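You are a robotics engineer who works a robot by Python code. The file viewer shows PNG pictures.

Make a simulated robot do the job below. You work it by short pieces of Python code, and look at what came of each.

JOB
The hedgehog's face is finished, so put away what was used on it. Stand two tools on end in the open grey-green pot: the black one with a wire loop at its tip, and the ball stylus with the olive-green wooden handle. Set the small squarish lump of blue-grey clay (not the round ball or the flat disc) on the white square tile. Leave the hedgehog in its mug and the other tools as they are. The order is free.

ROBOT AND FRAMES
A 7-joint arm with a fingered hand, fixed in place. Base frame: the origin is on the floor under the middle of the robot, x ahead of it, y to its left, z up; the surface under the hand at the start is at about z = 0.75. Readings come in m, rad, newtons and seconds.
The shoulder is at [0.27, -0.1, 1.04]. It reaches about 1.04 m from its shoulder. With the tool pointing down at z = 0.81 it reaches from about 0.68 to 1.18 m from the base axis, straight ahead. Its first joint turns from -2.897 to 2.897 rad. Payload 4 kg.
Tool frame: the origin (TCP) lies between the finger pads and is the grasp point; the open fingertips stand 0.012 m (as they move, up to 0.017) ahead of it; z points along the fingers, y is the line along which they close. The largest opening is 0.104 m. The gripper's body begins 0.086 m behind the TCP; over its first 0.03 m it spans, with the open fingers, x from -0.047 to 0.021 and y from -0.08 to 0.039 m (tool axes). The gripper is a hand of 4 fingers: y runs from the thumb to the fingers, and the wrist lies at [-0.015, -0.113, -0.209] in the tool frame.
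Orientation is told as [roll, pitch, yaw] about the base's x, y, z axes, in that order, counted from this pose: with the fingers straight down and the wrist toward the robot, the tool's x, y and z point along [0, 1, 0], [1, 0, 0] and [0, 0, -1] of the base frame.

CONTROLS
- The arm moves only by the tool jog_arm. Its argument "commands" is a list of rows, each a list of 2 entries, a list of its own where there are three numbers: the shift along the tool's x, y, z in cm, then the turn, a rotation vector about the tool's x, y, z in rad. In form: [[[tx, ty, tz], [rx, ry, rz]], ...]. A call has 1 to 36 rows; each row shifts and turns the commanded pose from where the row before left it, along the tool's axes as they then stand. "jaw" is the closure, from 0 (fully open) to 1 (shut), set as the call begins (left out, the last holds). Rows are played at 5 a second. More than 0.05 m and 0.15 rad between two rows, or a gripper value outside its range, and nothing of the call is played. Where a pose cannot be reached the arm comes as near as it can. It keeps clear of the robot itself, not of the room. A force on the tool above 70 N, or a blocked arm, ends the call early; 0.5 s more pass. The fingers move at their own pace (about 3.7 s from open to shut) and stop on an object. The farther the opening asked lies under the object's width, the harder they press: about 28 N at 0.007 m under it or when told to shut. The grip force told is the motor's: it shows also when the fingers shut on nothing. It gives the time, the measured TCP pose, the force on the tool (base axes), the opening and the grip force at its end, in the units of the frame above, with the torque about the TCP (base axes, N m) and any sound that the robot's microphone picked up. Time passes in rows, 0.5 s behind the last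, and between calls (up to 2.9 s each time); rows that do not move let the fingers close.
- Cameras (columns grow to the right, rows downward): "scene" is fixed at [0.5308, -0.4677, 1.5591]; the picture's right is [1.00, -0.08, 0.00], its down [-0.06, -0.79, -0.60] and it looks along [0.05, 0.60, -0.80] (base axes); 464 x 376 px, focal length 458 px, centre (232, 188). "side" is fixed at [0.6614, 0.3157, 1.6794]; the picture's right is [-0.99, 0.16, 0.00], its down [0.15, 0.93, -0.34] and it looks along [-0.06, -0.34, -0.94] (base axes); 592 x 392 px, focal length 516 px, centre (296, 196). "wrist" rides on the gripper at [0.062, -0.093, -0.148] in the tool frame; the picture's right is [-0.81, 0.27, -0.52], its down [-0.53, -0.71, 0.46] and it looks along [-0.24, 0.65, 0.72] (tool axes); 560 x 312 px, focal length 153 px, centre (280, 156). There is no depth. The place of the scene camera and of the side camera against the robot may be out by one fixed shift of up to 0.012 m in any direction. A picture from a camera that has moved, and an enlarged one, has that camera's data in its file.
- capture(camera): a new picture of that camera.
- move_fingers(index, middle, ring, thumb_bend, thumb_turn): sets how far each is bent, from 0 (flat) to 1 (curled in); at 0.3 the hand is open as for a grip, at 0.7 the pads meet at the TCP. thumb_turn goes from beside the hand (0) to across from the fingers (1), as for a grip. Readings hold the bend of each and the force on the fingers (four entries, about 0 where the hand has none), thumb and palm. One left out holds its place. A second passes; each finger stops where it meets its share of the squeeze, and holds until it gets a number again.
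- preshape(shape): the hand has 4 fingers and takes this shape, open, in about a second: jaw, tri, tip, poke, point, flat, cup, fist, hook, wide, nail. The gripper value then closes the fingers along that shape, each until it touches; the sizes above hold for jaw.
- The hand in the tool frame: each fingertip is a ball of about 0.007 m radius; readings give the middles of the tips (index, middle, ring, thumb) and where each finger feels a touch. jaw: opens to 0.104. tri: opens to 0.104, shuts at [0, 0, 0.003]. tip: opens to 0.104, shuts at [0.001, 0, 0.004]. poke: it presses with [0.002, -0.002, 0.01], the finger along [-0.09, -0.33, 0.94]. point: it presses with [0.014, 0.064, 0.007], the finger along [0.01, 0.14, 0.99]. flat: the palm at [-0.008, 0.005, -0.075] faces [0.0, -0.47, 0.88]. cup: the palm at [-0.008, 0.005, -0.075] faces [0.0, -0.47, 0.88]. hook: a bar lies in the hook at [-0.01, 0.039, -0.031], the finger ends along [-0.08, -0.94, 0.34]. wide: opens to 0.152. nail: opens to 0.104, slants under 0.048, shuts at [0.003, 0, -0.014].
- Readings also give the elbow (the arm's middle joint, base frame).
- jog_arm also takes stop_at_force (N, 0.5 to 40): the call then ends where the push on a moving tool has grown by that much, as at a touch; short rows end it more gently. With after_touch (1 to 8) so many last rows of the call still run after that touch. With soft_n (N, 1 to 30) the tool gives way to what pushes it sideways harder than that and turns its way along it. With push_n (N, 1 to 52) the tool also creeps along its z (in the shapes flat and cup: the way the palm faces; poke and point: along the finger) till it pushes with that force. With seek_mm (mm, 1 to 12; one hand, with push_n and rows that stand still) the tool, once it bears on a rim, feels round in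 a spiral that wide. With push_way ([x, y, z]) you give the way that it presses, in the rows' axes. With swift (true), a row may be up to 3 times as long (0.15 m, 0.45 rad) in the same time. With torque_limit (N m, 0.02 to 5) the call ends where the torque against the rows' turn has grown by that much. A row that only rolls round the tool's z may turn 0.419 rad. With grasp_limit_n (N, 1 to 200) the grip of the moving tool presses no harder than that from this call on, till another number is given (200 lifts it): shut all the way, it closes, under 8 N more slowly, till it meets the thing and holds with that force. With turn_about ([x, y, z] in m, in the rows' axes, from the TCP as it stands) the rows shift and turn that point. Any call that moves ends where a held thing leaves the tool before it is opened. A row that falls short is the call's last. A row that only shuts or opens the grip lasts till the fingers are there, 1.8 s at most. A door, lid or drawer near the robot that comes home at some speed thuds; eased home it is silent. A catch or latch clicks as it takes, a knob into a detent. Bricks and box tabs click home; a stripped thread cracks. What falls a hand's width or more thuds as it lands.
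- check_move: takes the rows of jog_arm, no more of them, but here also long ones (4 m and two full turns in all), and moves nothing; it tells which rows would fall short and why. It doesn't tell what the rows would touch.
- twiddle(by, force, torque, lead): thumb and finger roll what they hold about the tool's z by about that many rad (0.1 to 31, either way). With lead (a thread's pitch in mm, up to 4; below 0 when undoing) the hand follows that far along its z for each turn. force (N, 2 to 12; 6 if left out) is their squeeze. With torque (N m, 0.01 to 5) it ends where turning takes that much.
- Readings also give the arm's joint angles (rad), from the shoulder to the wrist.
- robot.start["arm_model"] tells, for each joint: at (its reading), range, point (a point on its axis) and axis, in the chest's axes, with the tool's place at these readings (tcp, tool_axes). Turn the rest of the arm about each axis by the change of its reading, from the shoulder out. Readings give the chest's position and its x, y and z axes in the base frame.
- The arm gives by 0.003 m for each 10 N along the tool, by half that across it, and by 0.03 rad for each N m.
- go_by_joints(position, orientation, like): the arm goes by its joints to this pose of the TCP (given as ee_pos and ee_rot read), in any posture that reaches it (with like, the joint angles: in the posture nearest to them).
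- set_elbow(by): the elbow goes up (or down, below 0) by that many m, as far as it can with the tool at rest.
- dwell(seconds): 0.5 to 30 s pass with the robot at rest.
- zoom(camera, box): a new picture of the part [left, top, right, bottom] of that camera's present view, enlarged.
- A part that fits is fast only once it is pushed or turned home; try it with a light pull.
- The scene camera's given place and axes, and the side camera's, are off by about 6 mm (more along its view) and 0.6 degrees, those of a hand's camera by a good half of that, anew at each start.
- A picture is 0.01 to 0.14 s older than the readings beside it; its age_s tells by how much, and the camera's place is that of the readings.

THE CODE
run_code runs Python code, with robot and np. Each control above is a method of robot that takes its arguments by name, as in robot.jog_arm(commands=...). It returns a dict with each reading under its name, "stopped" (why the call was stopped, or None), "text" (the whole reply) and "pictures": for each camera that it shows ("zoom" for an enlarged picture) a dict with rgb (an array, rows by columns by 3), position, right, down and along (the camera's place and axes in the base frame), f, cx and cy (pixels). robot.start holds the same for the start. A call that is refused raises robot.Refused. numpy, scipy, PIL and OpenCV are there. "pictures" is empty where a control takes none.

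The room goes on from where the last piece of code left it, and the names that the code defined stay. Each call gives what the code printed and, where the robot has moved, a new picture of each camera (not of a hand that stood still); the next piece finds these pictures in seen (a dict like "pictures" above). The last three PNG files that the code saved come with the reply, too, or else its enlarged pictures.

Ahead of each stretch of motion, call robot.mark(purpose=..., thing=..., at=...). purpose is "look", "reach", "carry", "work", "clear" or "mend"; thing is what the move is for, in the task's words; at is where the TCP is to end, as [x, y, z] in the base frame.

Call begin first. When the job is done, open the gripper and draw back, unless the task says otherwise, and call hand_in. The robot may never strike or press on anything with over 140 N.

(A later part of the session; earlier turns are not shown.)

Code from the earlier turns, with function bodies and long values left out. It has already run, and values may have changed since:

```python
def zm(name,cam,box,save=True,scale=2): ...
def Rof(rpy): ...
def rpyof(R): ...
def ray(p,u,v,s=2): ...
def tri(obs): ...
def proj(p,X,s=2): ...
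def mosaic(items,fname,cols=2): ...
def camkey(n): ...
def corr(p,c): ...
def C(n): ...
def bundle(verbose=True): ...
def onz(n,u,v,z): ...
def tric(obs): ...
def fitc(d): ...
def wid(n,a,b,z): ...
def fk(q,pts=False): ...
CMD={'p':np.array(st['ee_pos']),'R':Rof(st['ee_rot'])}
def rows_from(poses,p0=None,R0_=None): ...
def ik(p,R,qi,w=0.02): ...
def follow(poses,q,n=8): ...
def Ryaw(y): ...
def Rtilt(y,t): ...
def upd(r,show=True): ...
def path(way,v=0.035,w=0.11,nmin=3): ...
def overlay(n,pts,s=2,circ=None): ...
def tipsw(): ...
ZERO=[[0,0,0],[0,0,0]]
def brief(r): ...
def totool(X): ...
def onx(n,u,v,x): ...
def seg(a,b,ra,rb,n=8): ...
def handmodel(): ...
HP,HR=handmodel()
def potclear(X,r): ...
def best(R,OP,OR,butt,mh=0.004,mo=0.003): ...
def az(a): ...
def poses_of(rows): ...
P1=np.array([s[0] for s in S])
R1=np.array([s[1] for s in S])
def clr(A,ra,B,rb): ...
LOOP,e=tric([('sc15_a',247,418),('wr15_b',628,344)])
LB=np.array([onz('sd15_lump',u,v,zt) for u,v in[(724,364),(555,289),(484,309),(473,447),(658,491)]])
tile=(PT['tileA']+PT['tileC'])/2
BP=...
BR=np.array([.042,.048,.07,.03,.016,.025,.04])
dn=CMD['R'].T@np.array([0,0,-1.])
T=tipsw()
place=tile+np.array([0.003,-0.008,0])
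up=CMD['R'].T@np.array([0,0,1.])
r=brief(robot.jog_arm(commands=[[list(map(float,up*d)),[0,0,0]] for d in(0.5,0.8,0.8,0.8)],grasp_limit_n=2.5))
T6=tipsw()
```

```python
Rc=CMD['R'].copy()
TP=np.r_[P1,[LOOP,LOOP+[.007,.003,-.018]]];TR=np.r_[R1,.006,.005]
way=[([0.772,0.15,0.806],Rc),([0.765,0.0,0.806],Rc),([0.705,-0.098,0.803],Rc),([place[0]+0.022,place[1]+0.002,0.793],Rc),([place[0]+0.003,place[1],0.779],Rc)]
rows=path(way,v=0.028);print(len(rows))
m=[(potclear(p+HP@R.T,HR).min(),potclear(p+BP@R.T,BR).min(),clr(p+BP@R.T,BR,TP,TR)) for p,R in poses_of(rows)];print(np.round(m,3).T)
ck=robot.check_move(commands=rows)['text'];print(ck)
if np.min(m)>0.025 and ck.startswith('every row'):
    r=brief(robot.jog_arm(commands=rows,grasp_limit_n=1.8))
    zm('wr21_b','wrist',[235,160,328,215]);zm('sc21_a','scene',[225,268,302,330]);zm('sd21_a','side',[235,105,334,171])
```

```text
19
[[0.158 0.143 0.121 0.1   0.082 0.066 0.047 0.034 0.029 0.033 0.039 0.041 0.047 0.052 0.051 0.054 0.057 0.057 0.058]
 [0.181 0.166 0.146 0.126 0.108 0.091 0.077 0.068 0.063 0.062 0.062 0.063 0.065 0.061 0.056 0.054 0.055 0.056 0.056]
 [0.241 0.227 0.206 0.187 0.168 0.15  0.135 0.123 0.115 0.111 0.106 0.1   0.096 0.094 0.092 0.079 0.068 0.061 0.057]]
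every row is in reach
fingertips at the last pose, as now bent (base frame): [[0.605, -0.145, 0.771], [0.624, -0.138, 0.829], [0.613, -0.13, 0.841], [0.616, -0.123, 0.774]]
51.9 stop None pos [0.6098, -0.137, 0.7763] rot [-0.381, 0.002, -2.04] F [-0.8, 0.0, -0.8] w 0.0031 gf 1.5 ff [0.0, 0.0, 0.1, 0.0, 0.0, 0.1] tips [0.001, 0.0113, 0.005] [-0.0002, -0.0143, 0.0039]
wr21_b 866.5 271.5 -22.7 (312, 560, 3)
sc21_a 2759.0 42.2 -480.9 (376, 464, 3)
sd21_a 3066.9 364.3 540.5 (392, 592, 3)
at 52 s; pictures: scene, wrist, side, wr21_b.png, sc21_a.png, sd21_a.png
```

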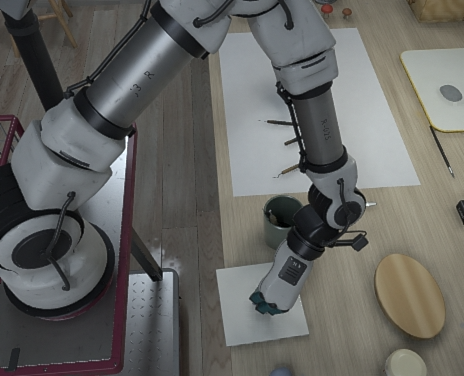

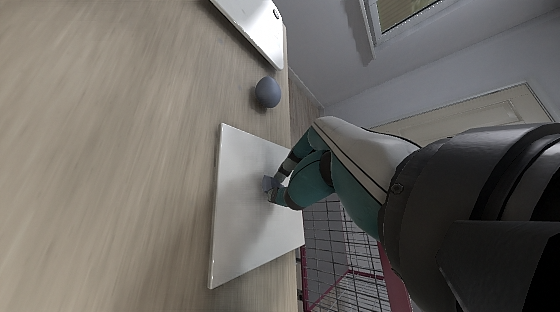

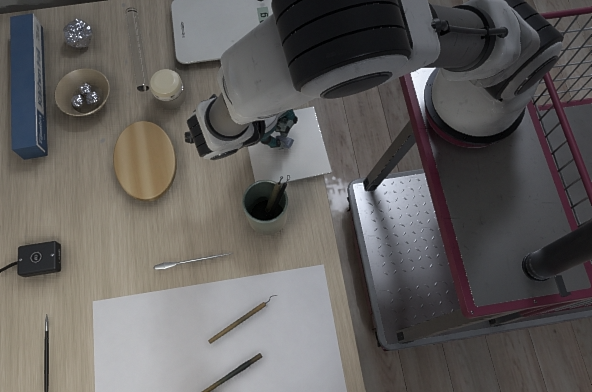

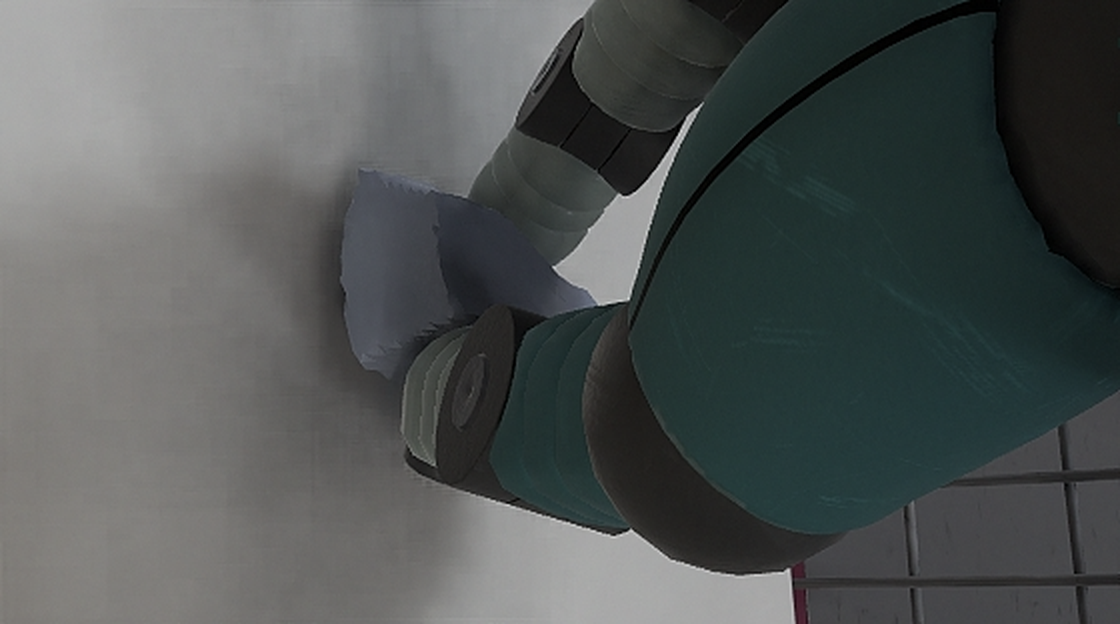

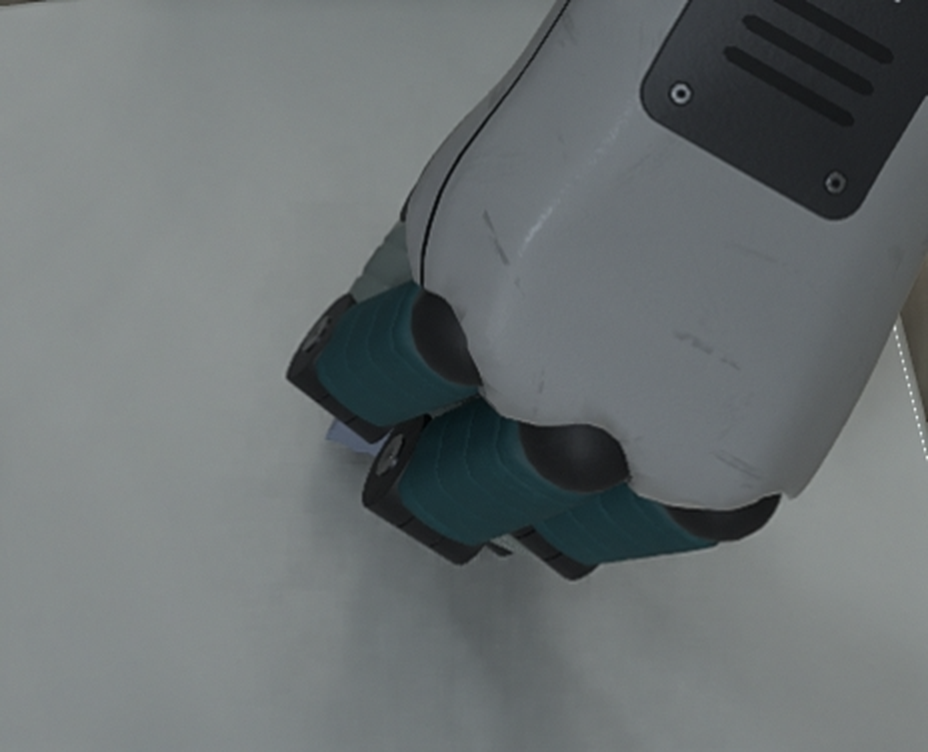

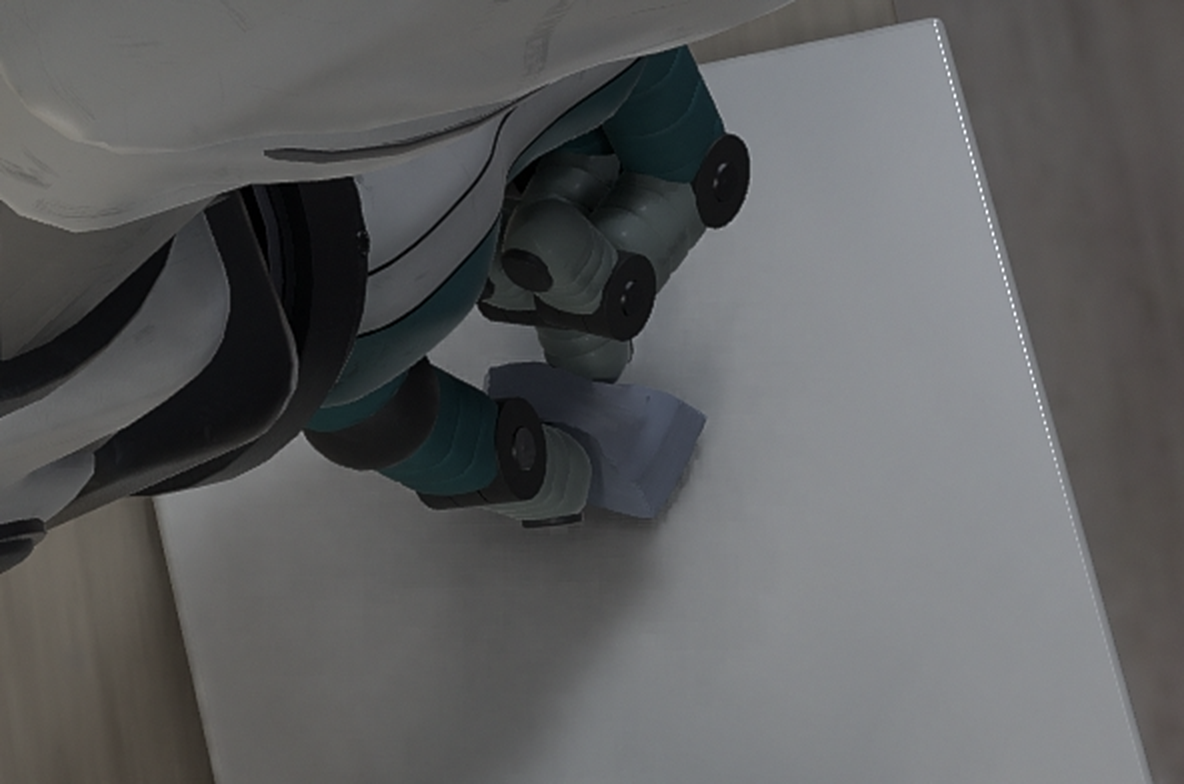

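```python
Xc,e=tric([('sc21_a',326,438),('sd21_a',707,419)]);print(Xc,e)
d=float(np.clip(Xc[2]-0.7565,0.004,0.0065))*100
dn=CMD['R'].T@np.array([0,0,-1.])
r=brief(robot.jog_arm(commands=[[list(map(float,dn*d*k)),[0,0,0]] for k in(0.5,0.3,0.2)],stop_at_force=2.5))
robot.mark(purpose='clear',thing='small squarish lump of blue-grey clay',at=[0.68,-0.17,0.92])
r=brief(robot.jog_arm(commands=[ZERO],jaw=0.6))
zm('wr22_b','wrist',[230,150,335,225]);zm('sd22_a','side',[235,105,334,171])
```

```text
[ 0.5874 -0.1355  0.7607] [0.1, 0.1]
52.8 stop None pos [0.6121, -0.1366, 0.772] rot [-0.381, 0.002, -2.04] F [0.5, -0.1, 0.8] w 0.0031 gf 1.4 ff [0.0, 0.0, 0.0, 0.1, 0.1, 0.0] tips [0.001, 0.0113, 0.005] [-0.0002, -0.0143, 0.0039]
54.0 stop None pos [0.612, -0.1367, 0.7722] rot [-0.381, 0.002, -2.04] F [-0.6, 0.5, -0.5] w 0.0404 gf 0.0 ff [0.0, 0.0, 0.1, 0.0, 0.0, 0.1] tips [0.0, 0.0283, 0.004] [0.0009, -0.0287, 0.0027]
    mean force: [0.15, 0.12, 0.03]
wr22_b 635.4 269.6 25.0 (312, 560, 3)
sd22_a 3066.9 364.3 540.5 (392, 592, 3)
at 54 s; pictures: scene, wrist, side, wr22_b.png, sd22_a.png
```

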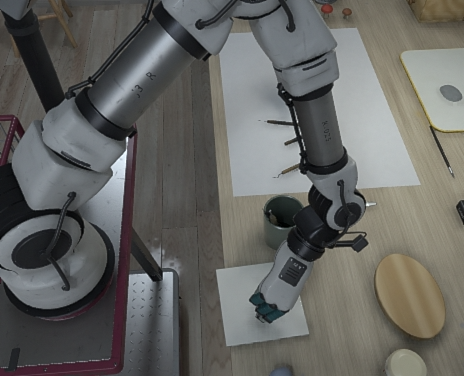

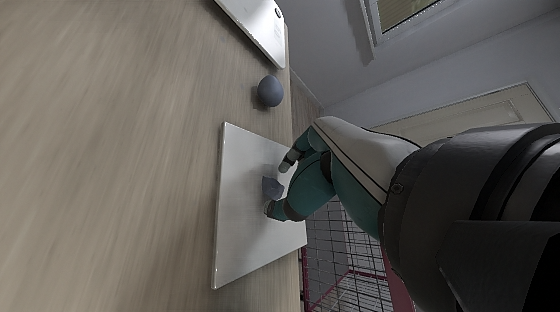

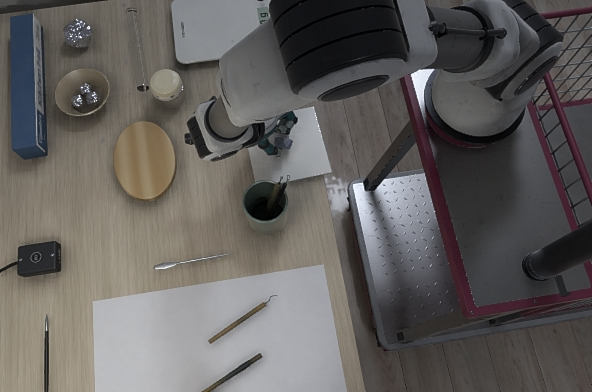

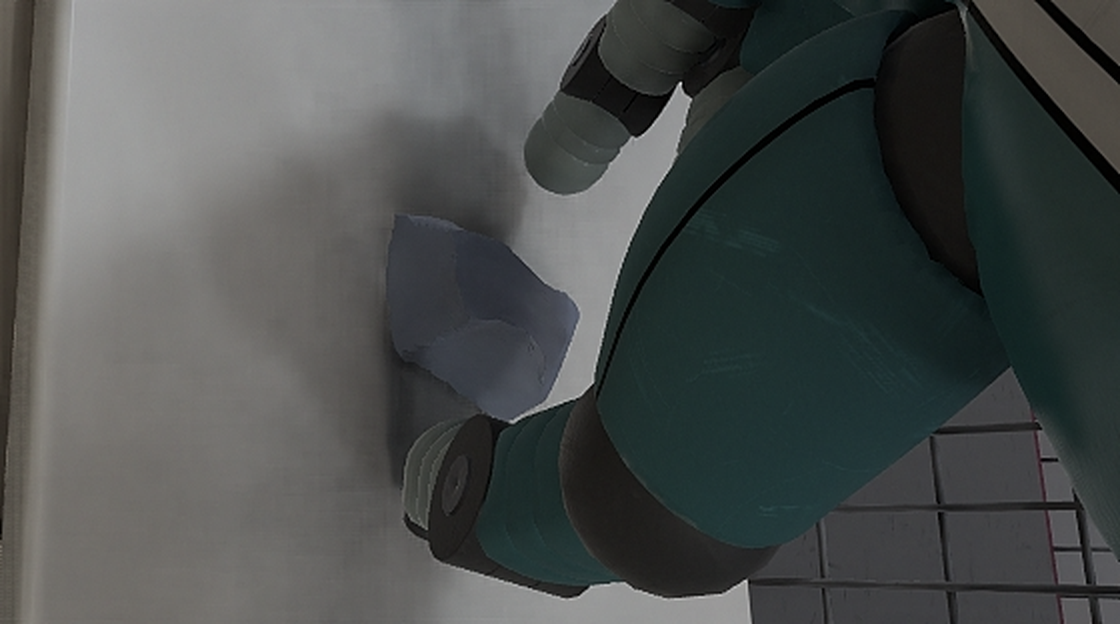

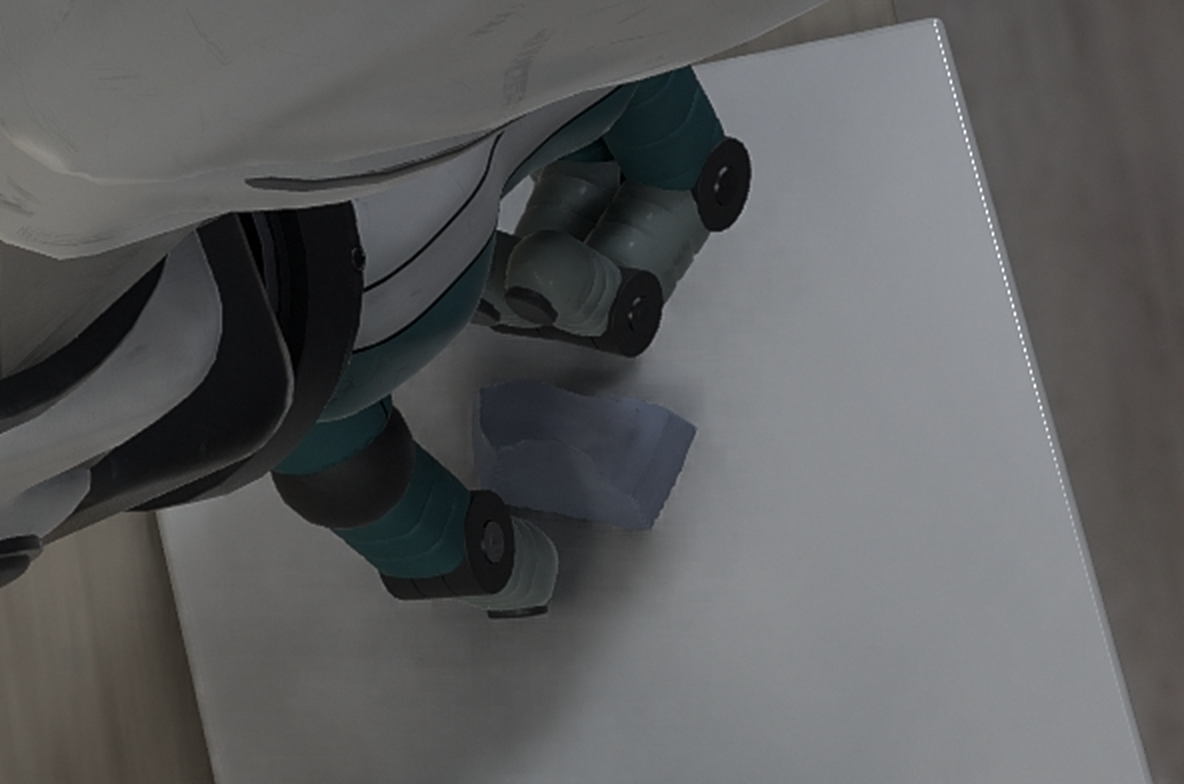

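```python
p0=CMD['p'].copy();Rc=CMD['R'].copy()
rows=path([(p0+[0.012,-0.007,0.05],Rc),([0.68,-0.17,0.92],Rc)],v=0.028)
ck=robot.check_move(commands=rows)['text'];print(ck)
if ck.startswith('every row'):
    r=brief(robot.jog_arm(commands=rows,jaw=0.0))
zm('sc23_pot','scene',[245,185,325,260]);zm('sd23_a','side',[200,100,400,240]);zm('sc23_rest','scene',[235,40,400,220])
```

```text
every row is in reach
fingertips at the last pose, as now bent (base frame): [[0.665, -0.194, 0.916], [0.689, -0.17, 0.968], [0.68, -0.162, 0.981], [0.691, -0.143, 0.917]]
56.7 stop None pos [0.6782, -0.1711, 0.9214] rot [-0.381, 0.002, -2.04] F [-1.2, -0.3, -0.1] w 0.0986 gf 0.0 ff [0.1, 0.0, 0.0, 0.0, 0.1, 0.0] tips [-0.0004, 0.0576, 0.0026] [-0.0002, -0.0599, 0.0012]
sc23_pot 2295.4 -33.7 15.0 (376, 464, 3)
sd23_a 1445.8 284.8 268.8 (392, 592, 3)
sc23_rest 956.4 53.4 309.2 (376, 464, 3)
at 57 s; pictures: scene, wrist, side, sc23_pot.png, sd23_a.png, sc23_rest.png
```

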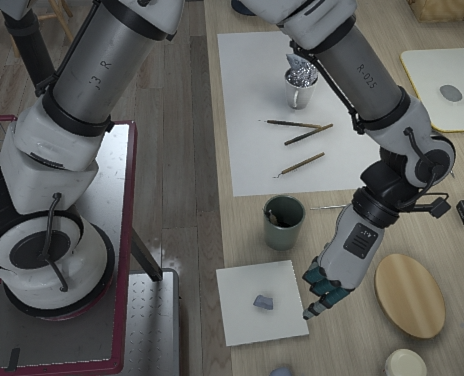

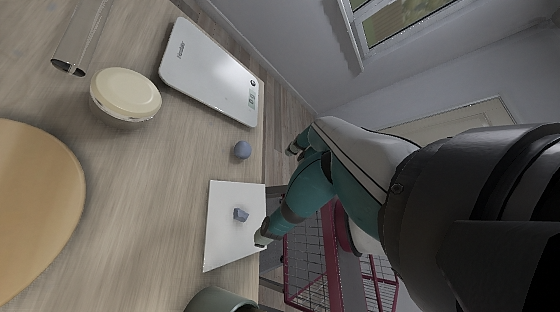

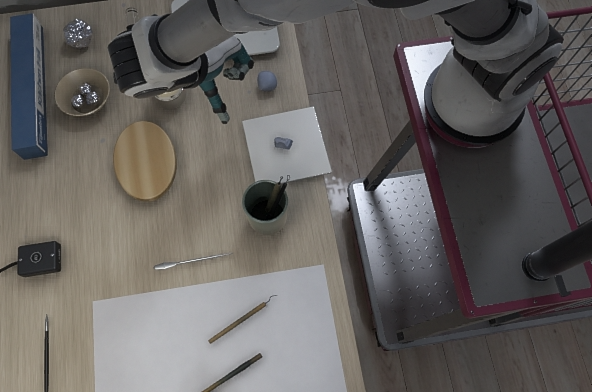

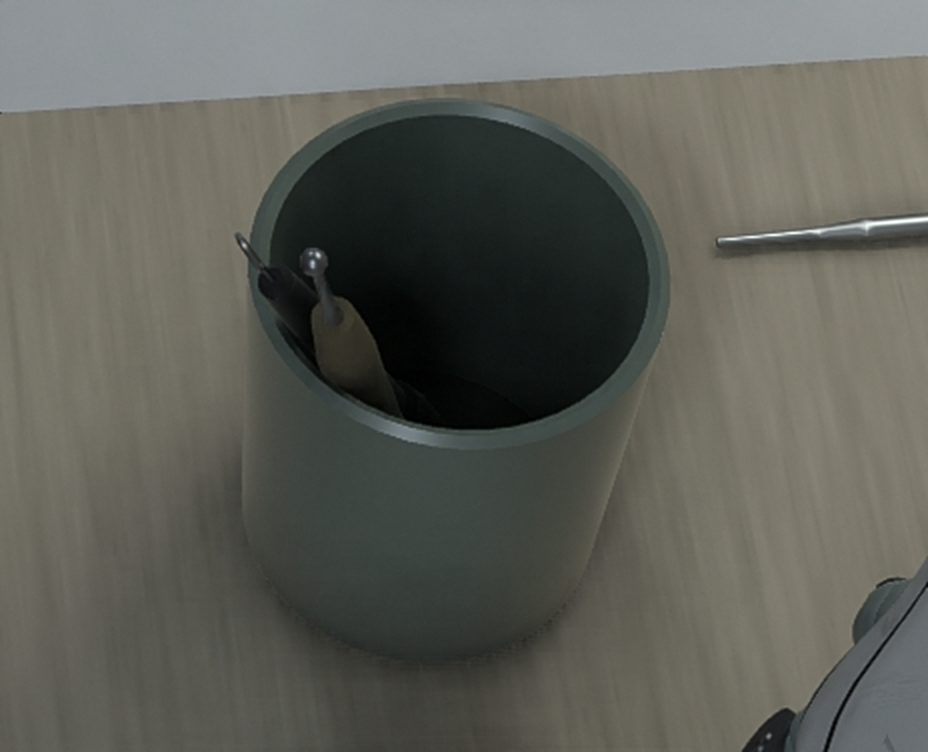

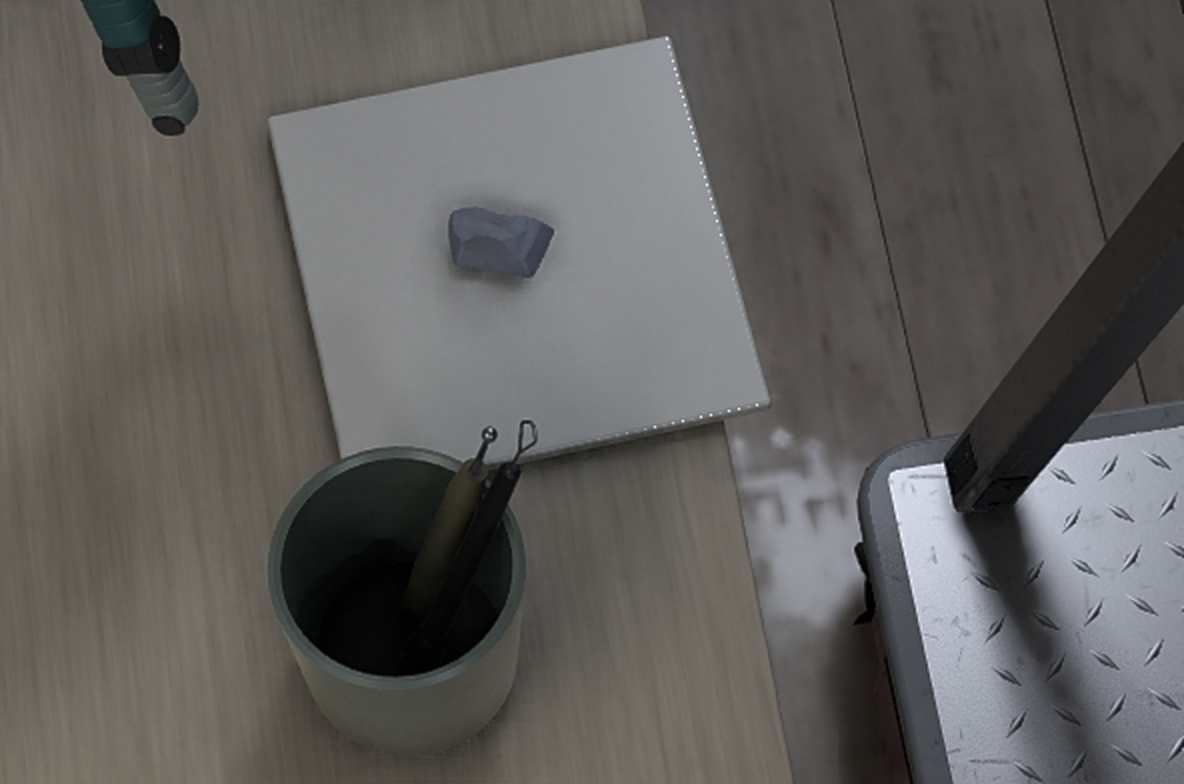

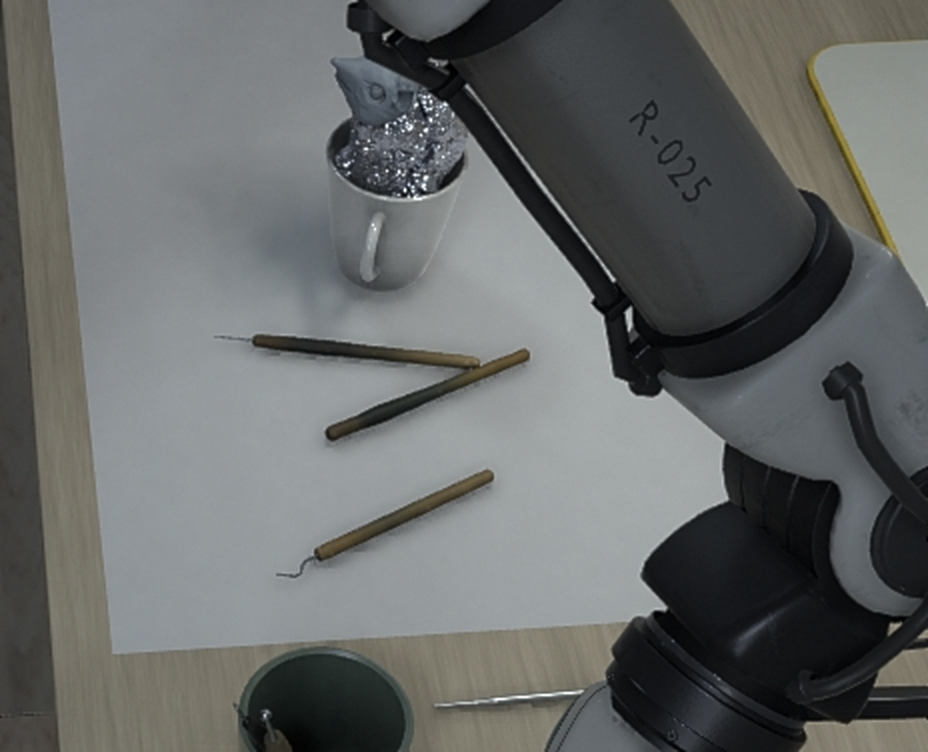

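Request:
hand_in()

```text
Handed in.
```

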